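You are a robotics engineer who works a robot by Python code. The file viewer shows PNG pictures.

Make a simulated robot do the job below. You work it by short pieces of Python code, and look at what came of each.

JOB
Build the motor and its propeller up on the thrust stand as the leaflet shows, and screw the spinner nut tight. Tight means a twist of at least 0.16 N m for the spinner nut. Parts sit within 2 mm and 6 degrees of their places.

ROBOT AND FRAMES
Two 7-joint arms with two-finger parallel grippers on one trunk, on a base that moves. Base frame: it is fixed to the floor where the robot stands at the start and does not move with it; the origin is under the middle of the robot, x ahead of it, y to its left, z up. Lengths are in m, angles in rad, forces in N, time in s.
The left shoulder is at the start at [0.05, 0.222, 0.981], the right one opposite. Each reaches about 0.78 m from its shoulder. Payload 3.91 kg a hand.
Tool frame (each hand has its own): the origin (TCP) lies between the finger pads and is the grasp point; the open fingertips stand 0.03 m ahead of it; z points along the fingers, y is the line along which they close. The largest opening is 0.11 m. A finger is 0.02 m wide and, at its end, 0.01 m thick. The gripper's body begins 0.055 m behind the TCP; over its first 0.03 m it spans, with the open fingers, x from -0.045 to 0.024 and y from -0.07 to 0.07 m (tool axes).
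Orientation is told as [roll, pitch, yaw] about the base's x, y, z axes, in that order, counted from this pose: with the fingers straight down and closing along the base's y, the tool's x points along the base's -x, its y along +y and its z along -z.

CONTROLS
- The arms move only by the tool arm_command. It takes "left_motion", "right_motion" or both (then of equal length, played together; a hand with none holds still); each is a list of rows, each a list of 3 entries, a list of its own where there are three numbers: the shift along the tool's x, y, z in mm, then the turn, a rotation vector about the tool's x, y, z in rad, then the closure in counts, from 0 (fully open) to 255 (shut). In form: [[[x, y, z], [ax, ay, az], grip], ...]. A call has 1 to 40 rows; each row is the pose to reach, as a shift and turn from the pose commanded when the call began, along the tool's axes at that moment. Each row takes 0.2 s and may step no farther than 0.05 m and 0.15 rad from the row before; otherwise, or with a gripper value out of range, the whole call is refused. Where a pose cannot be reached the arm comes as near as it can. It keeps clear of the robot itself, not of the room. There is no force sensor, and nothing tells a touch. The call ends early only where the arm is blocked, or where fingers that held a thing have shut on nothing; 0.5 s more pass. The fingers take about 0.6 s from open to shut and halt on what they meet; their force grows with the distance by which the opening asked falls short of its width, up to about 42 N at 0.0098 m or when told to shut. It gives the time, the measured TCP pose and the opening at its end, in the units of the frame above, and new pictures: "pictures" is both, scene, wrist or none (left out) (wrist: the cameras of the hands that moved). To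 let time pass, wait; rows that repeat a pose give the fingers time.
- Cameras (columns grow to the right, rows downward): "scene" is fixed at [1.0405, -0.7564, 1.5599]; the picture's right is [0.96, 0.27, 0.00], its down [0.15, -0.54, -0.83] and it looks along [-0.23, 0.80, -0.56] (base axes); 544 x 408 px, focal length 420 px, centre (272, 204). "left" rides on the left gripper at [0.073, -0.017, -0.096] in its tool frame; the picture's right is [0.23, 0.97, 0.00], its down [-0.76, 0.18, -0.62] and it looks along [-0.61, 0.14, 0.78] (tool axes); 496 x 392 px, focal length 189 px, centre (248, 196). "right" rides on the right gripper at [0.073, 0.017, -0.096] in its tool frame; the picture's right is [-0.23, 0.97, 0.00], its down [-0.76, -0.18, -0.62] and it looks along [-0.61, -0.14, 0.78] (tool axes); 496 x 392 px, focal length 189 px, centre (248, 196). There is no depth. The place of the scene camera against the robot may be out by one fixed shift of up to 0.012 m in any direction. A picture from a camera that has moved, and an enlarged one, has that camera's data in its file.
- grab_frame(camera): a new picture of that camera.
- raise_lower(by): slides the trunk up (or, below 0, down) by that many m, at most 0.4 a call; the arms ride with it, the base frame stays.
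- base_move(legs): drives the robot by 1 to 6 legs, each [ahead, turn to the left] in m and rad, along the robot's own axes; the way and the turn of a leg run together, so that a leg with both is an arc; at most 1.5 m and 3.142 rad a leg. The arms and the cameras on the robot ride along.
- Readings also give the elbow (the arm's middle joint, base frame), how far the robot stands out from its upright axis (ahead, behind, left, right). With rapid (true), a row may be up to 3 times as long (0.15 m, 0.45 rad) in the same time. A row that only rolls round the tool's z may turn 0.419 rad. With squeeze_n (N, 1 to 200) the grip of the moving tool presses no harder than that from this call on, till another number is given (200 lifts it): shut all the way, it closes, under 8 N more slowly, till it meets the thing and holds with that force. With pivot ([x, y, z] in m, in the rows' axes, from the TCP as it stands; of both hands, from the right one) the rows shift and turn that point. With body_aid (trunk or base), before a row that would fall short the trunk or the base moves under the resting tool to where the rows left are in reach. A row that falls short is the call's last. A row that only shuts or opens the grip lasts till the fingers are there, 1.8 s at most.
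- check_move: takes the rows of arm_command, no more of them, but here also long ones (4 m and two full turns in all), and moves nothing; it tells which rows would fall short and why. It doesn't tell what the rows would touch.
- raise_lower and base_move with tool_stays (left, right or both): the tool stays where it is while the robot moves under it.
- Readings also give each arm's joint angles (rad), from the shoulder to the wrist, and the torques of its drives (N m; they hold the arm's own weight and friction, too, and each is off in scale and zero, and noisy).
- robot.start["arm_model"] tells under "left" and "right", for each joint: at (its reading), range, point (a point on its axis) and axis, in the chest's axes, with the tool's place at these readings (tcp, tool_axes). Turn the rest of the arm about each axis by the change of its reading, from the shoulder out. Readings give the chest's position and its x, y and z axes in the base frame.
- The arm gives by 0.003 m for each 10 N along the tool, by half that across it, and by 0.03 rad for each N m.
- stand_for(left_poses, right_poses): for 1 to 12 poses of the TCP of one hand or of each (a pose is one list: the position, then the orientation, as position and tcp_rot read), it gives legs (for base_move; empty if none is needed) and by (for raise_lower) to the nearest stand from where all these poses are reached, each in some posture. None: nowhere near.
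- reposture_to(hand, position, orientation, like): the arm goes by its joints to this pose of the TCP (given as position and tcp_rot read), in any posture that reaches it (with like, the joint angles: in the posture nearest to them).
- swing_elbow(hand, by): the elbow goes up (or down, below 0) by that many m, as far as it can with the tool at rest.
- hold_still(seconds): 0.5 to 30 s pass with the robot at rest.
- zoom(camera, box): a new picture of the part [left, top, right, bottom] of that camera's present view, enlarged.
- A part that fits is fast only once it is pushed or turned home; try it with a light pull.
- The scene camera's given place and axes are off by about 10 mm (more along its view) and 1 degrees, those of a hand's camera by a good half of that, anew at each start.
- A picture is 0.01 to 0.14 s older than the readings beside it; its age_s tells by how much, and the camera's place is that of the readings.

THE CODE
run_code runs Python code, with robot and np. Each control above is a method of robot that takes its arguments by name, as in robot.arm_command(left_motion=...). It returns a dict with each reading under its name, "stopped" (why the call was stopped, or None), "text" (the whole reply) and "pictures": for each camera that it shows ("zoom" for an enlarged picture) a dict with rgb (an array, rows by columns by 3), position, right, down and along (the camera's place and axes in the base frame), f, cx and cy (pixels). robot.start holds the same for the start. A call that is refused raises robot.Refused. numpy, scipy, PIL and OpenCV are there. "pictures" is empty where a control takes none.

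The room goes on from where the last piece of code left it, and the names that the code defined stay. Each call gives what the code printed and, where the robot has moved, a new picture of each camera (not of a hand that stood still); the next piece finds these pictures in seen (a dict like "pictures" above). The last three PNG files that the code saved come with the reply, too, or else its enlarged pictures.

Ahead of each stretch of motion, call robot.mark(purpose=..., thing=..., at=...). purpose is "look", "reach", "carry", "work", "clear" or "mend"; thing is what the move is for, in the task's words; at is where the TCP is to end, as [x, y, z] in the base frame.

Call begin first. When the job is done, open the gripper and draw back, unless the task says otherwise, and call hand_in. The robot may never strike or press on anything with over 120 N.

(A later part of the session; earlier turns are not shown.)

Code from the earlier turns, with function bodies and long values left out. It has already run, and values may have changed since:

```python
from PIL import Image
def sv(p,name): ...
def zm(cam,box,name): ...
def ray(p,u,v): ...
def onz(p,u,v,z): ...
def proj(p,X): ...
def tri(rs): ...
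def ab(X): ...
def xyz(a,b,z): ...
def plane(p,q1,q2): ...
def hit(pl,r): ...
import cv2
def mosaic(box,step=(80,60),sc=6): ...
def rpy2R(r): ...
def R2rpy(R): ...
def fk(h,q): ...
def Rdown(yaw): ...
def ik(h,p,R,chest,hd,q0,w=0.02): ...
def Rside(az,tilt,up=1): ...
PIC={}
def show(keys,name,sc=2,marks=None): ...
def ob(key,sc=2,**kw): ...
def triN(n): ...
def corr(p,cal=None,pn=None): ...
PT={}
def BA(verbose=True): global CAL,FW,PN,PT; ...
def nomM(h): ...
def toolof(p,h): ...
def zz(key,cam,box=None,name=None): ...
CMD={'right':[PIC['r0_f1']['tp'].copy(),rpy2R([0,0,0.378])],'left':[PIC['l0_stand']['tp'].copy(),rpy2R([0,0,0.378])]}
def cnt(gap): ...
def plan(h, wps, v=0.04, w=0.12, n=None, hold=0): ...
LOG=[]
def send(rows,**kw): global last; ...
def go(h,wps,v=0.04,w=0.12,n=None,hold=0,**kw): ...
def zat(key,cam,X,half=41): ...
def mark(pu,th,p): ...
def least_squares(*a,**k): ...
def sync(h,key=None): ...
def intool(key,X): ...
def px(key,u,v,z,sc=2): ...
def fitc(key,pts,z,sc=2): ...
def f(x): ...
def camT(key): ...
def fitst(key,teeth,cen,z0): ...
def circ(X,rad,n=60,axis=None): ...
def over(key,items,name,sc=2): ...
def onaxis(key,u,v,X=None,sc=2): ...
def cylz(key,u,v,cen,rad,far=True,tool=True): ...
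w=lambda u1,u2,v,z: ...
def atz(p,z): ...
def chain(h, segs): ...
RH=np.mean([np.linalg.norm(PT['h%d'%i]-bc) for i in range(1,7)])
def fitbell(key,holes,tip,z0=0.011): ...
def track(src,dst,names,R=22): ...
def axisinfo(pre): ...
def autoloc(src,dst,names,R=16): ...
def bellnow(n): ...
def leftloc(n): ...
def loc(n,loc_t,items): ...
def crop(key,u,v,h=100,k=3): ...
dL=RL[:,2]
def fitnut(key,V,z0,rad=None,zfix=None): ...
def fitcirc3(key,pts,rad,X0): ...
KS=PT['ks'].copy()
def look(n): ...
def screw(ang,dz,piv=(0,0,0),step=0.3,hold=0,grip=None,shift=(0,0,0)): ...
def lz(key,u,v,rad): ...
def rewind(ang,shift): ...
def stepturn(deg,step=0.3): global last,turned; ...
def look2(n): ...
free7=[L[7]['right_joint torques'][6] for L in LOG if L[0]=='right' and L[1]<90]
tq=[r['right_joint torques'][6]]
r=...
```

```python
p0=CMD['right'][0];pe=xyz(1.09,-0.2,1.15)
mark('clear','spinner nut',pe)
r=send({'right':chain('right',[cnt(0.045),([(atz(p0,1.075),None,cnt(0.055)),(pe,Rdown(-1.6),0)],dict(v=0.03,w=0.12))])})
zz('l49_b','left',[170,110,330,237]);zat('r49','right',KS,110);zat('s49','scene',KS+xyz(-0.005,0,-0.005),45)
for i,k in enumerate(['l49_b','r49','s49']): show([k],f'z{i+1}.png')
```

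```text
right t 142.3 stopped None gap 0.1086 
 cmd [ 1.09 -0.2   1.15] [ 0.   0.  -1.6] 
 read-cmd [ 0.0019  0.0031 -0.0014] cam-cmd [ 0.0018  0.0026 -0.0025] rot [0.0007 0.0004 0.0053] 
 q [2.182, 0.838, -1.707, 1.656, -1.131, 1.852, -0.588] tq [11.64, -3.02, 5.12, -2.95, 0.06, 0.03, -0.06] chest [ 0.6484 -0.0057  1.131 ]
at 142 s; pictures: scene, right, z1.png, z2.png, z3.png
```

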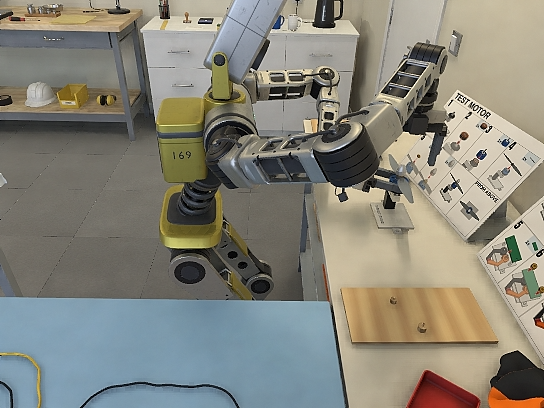

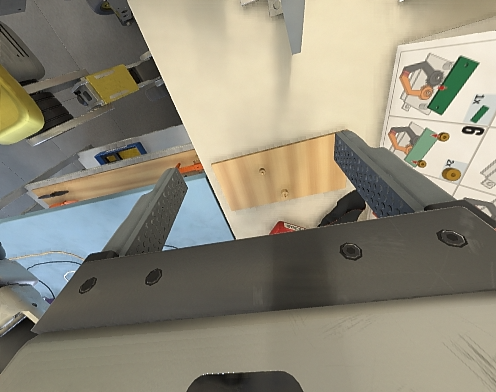

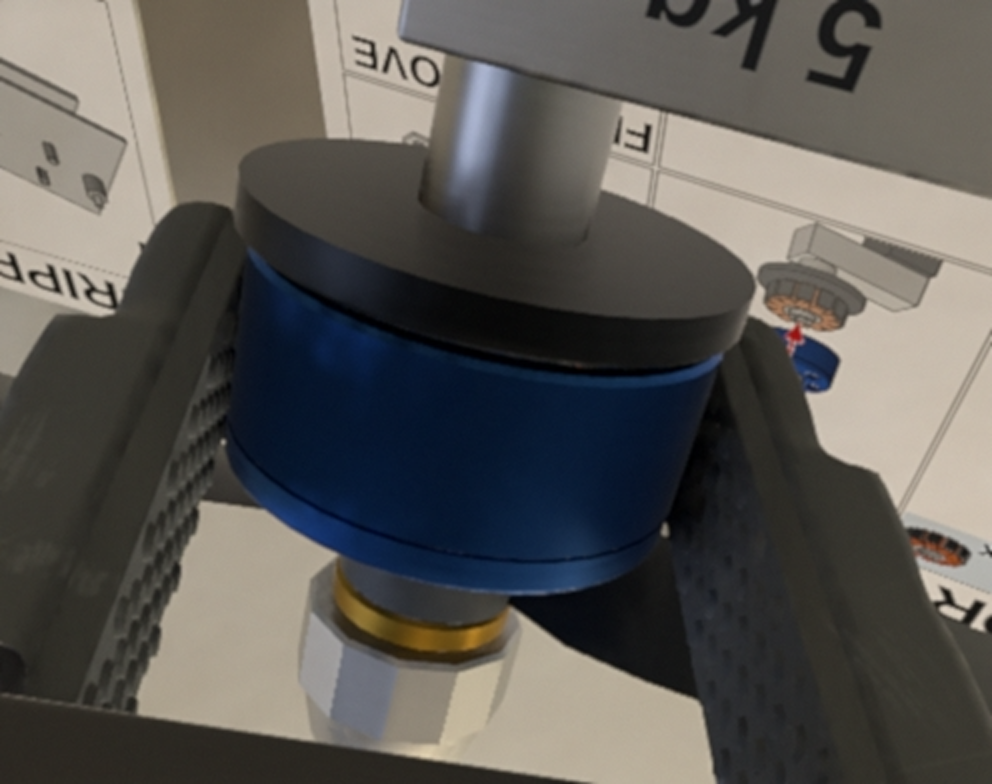

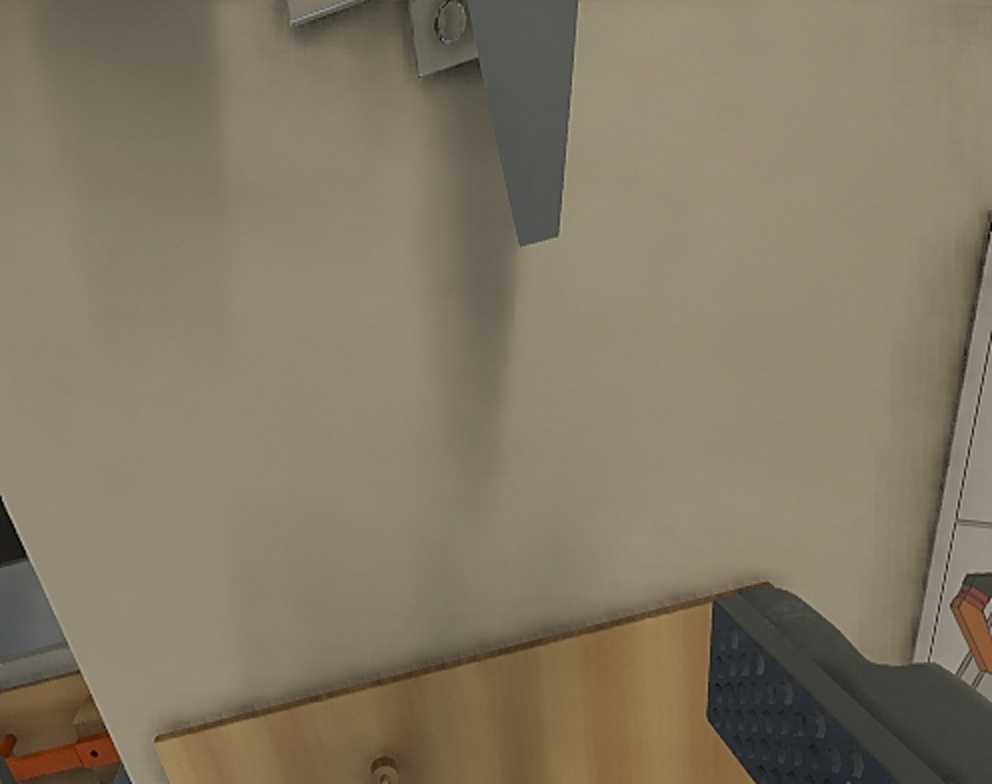

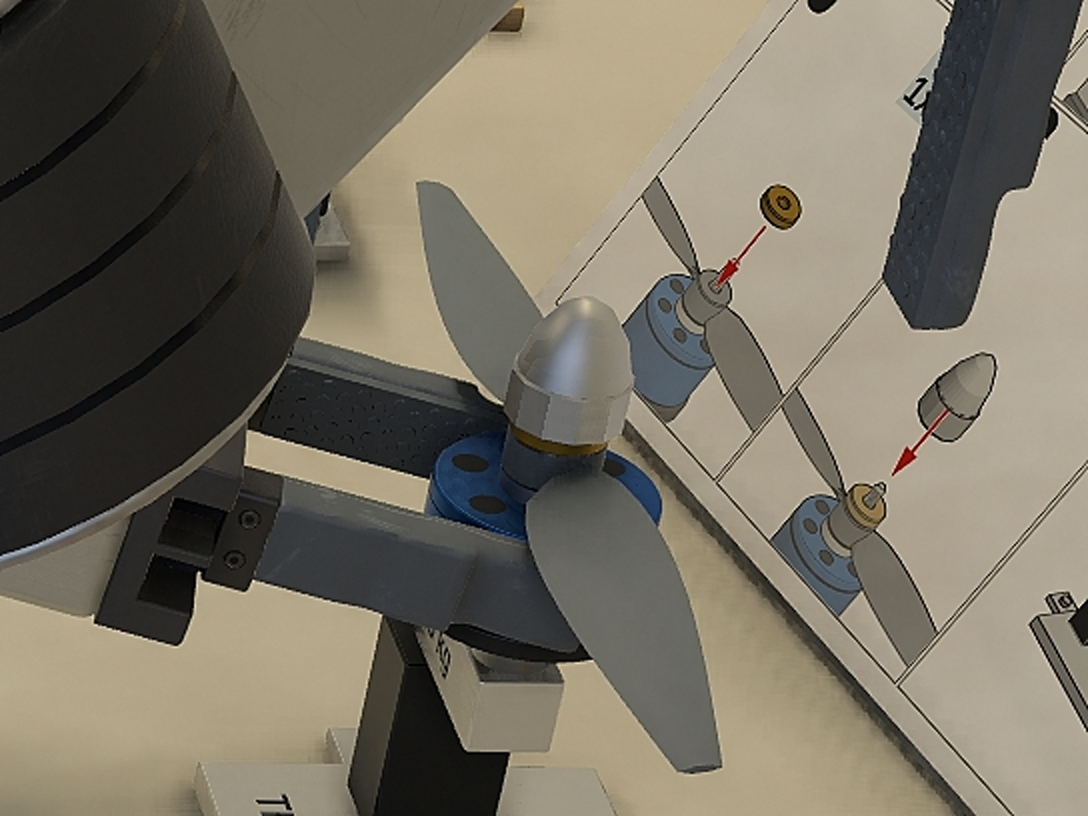

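```python
def state(key,t1,t2,h1,h2):
    a=ab(px(key,*t1,0.9843));b=ab(px(key,*t2,0.9843));d=b-a;print('prop tips',a,b,'angle',np.degrees(np.arctan2(d[1],d[0])),'mid',(a+b)/2)
    k1=ab(px(key,*h1,PT['k1'][2]));k2=ab(px(key,*h2,PT['k1'][2]));m=(k1+k2)/2;e=(k2-k1)/np.linalg.norm(k2-k1)
    print('bell centre',m+np.array([1,0,0])*RH*np.cos(np.pi/6),'post',ab(PT['post']))
d=ab(PT['bolt_l']-PT['bolt_r']);print('stand',np.degrees(np.arctan2(d[1],d[0])))
state('s49',(700,769),(430,183),(487,505),(470,463))
```

```text
stand 89.75661234261432
prop tips [ 1.1525 -0.1526  0.9843] [1.1576 0.1028 0.9843] angle 88.87156088076358 mid [ 1.1551 -0.0249  0.9843]
bell centre [ 1.1554 -0.0255  0.9752] post [ 1.1554 -0.0259  0.9708]
at 142 s; pictures: none, as the robot has not moved
```

```python
p0=CMD['left'][0];pe=p0-0.095*dL+xyz(0,0.02,0.02)
mark('clear','bell (rotor) of the motor',pe)
r=send({'left':chain('left',[cnt(0.066),([(p0-0.055*dL,None,cnt(0.075)),(pe,None,0)],dict(v=0.018))])})
zat('l50','left',KS-[0,0,0.02],70);zat('s50','scene',KS+xyz(-0.005,0,-0.005),45)
for i,k in enumerate(['l50','s50']): show([k],f'z{i+1}.png')
```

```text
left t 145.0 stopped None gap 0.1096 
 cmd [1.0474 0.0228 1.0014] [ 0.     -1.4208 -0.25  ] 
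 read-cmd [ 0.0003 -0.0014 -0.001 ] cam-cmd [ 0.0002 -0.0015 -0.0005] rot [ 0.0028 -0.0002 -0.    ] 
 q [1.655, 0.274, -2.091, 2.34, -0.089, -1.679, 2.005] tq [10.72, -0.77, 5.45, 2.19, -0.9, -0.59, 0.0] chest [ 0.648  -0.0059  1.1351]
at 145 s; pictures: scene, left, z1.png, z2.png
```

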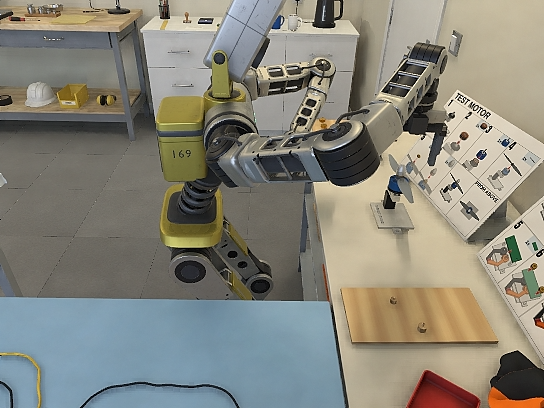

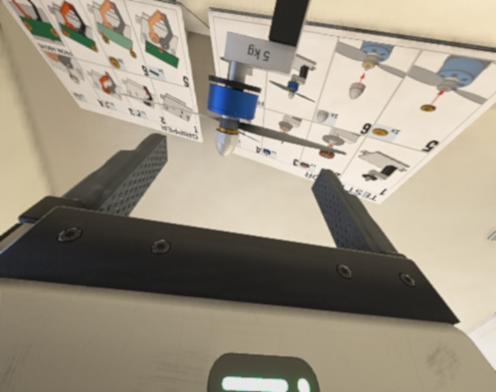

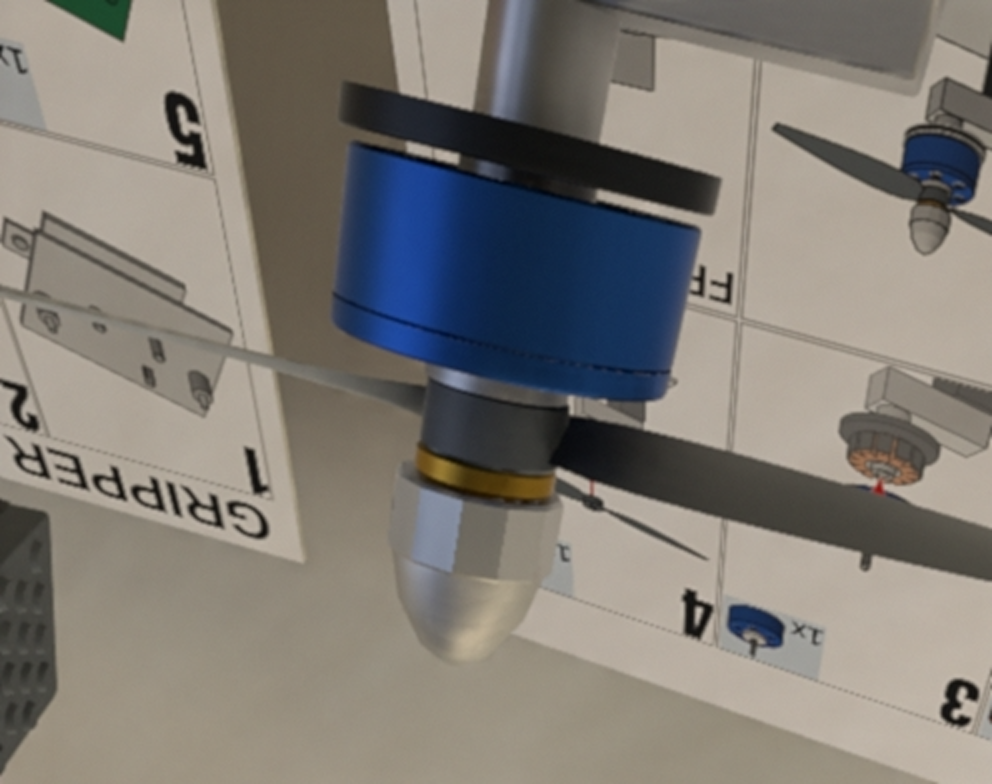

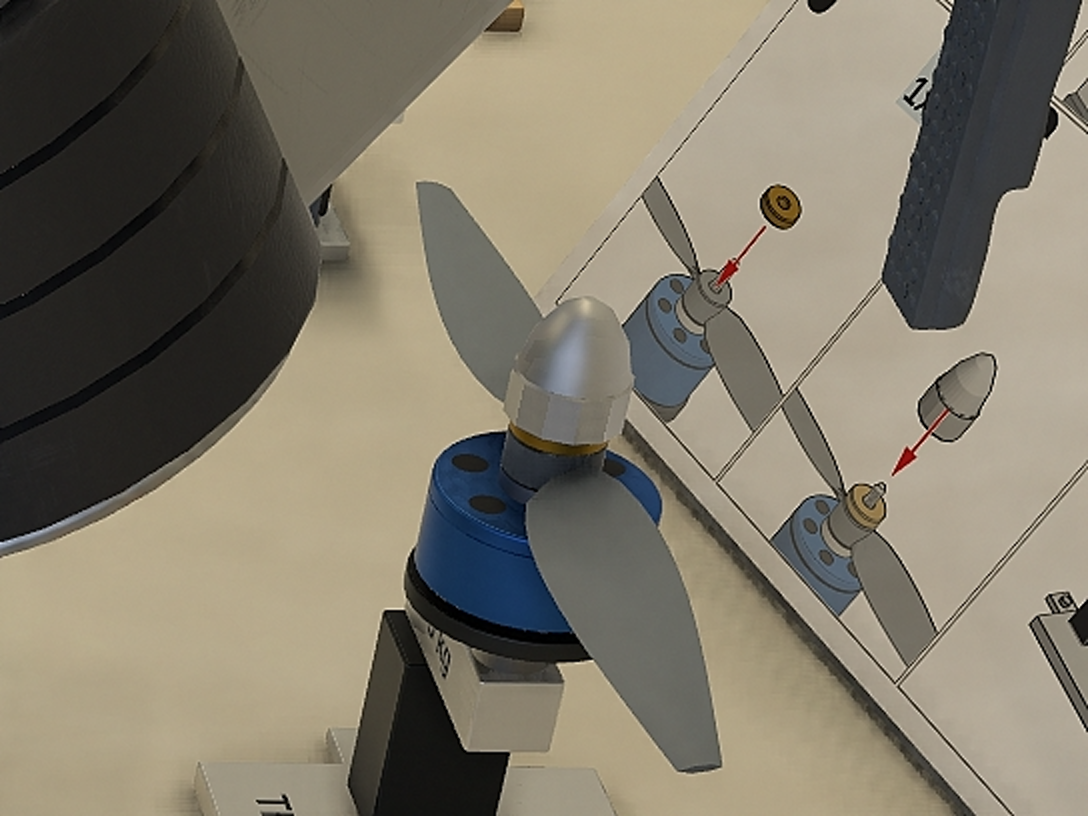

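```python
zz('l51a','left',[385,55,467,120]);zz('l51b','left',[255,55,337,120]);zz('s51','scene',[470,150,530,195])
for i,k in enumerate(['l51a','l51b']):
    Image.fromarray(cv2.resize(np.asarray(PIC[k]['rgb']).astype(np.uint8)[::-1,::-1],None,fx=2.5,fy=2.5,interpolation=cv2.INTER_CUBIC)).save(f'z{i+1}.png')
show(['s51'],'z3.png')
```

```text
at 145 s; pictures: z1.png, z2.png, z3.png
```

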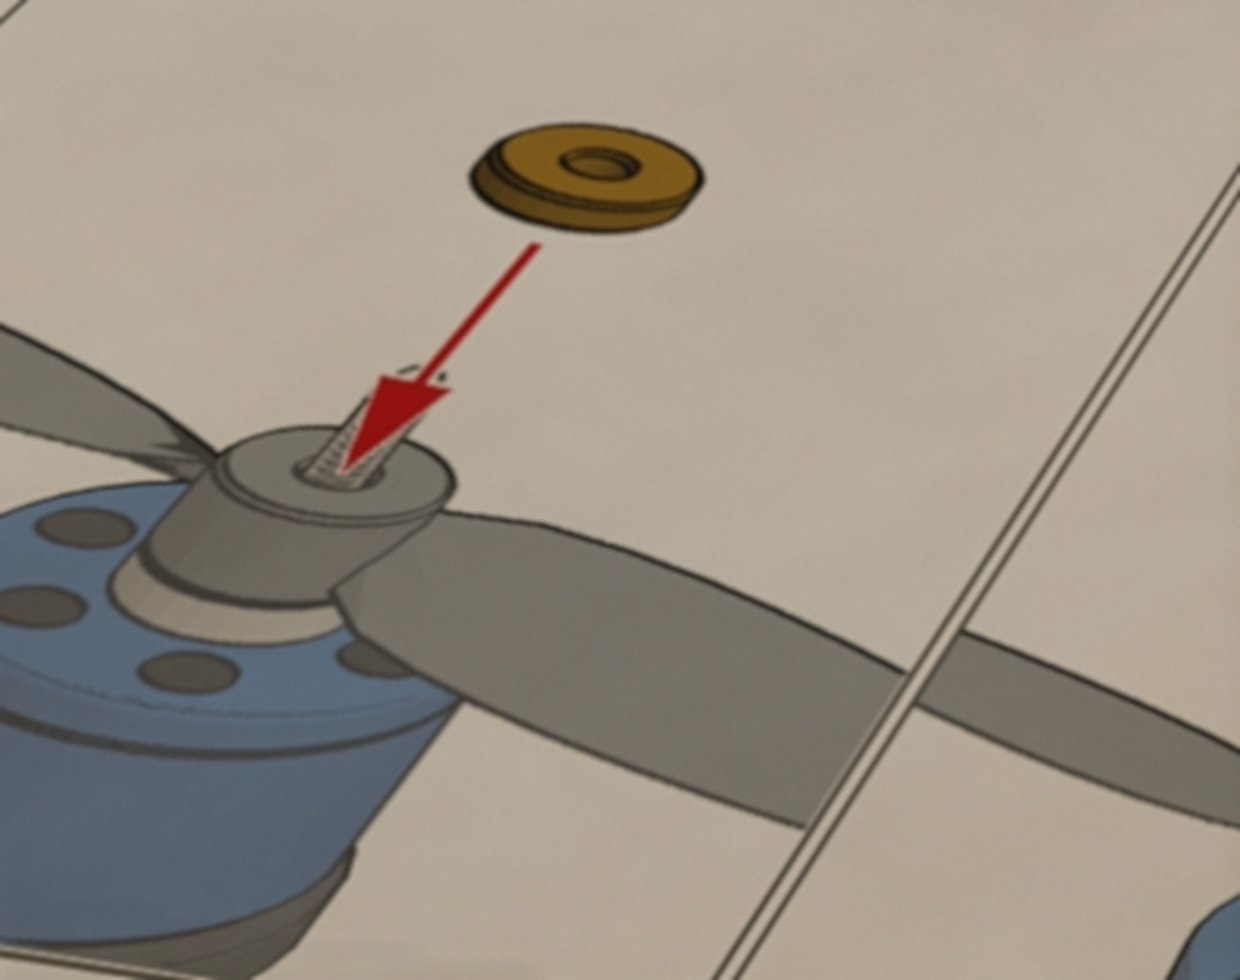

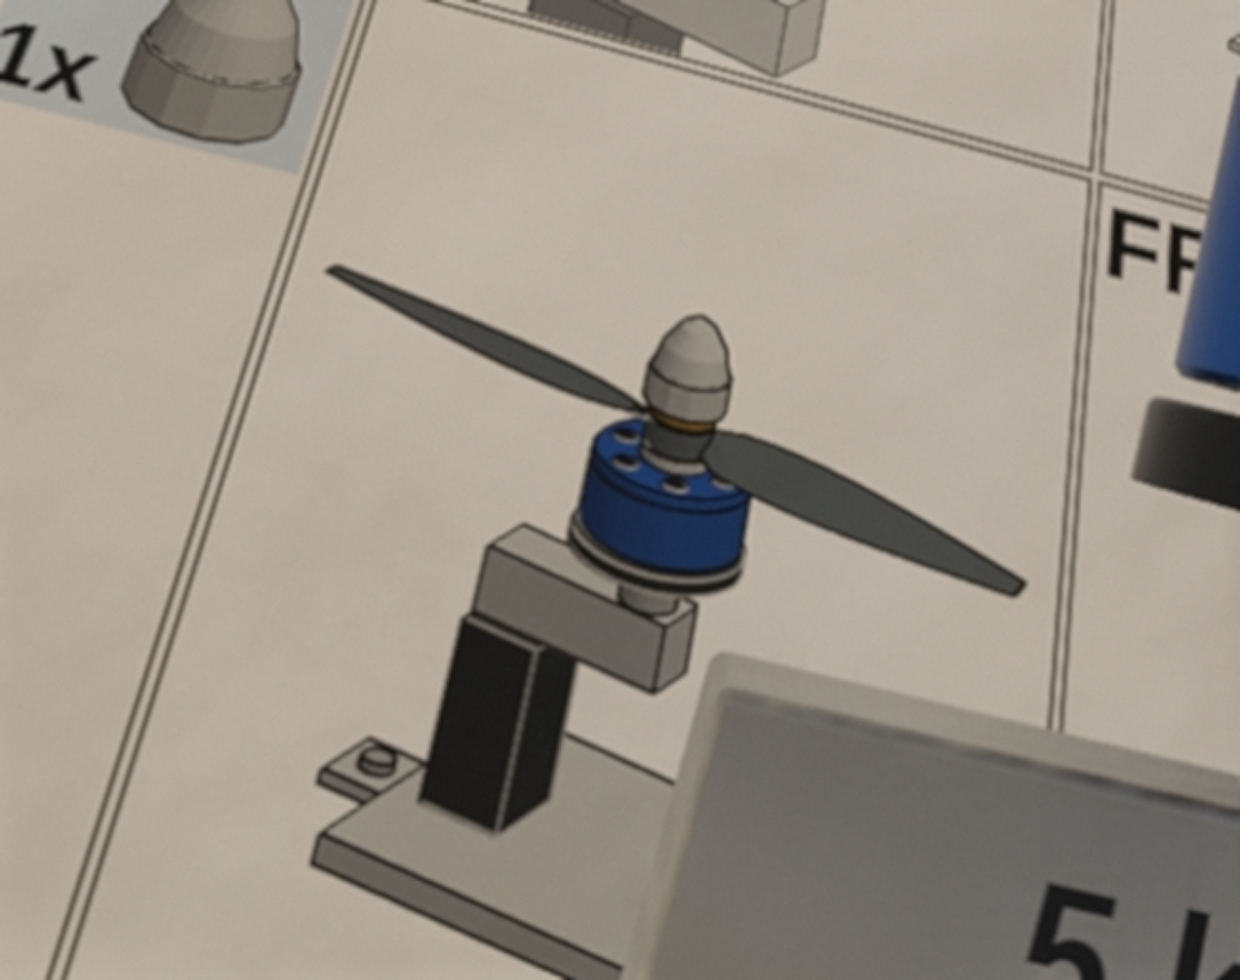

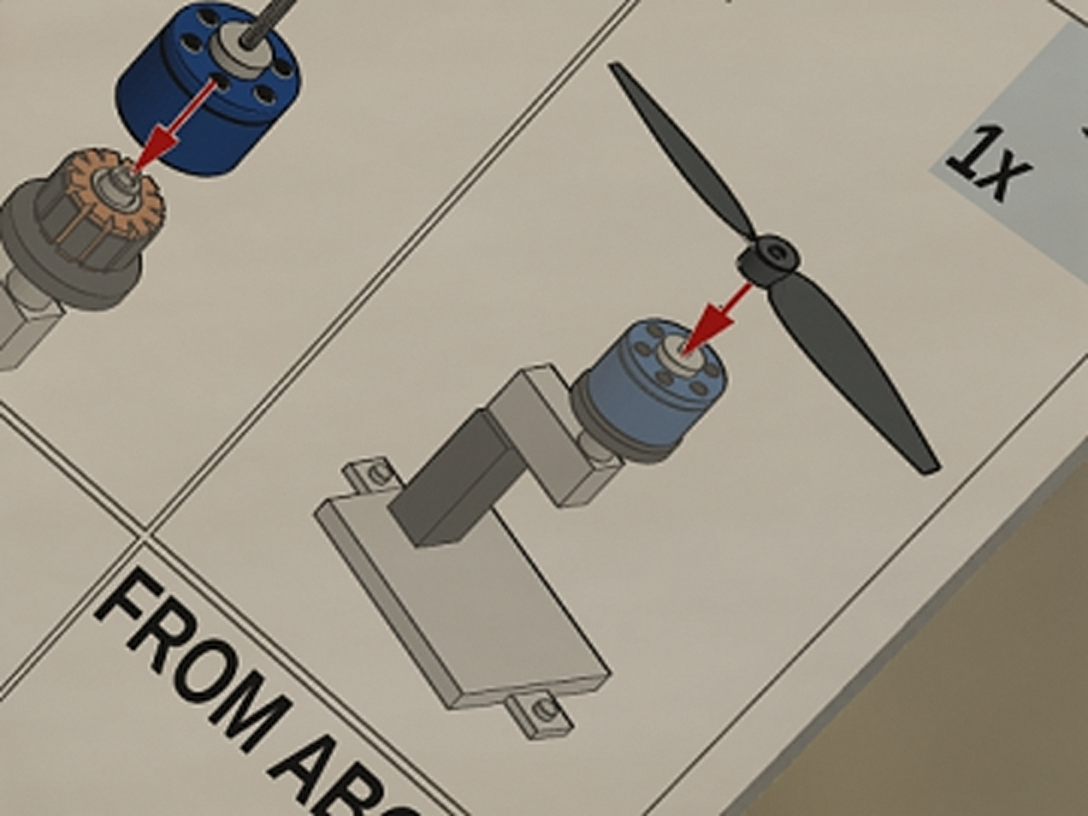

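Request:
hand_in()

```text
Handed in.
```

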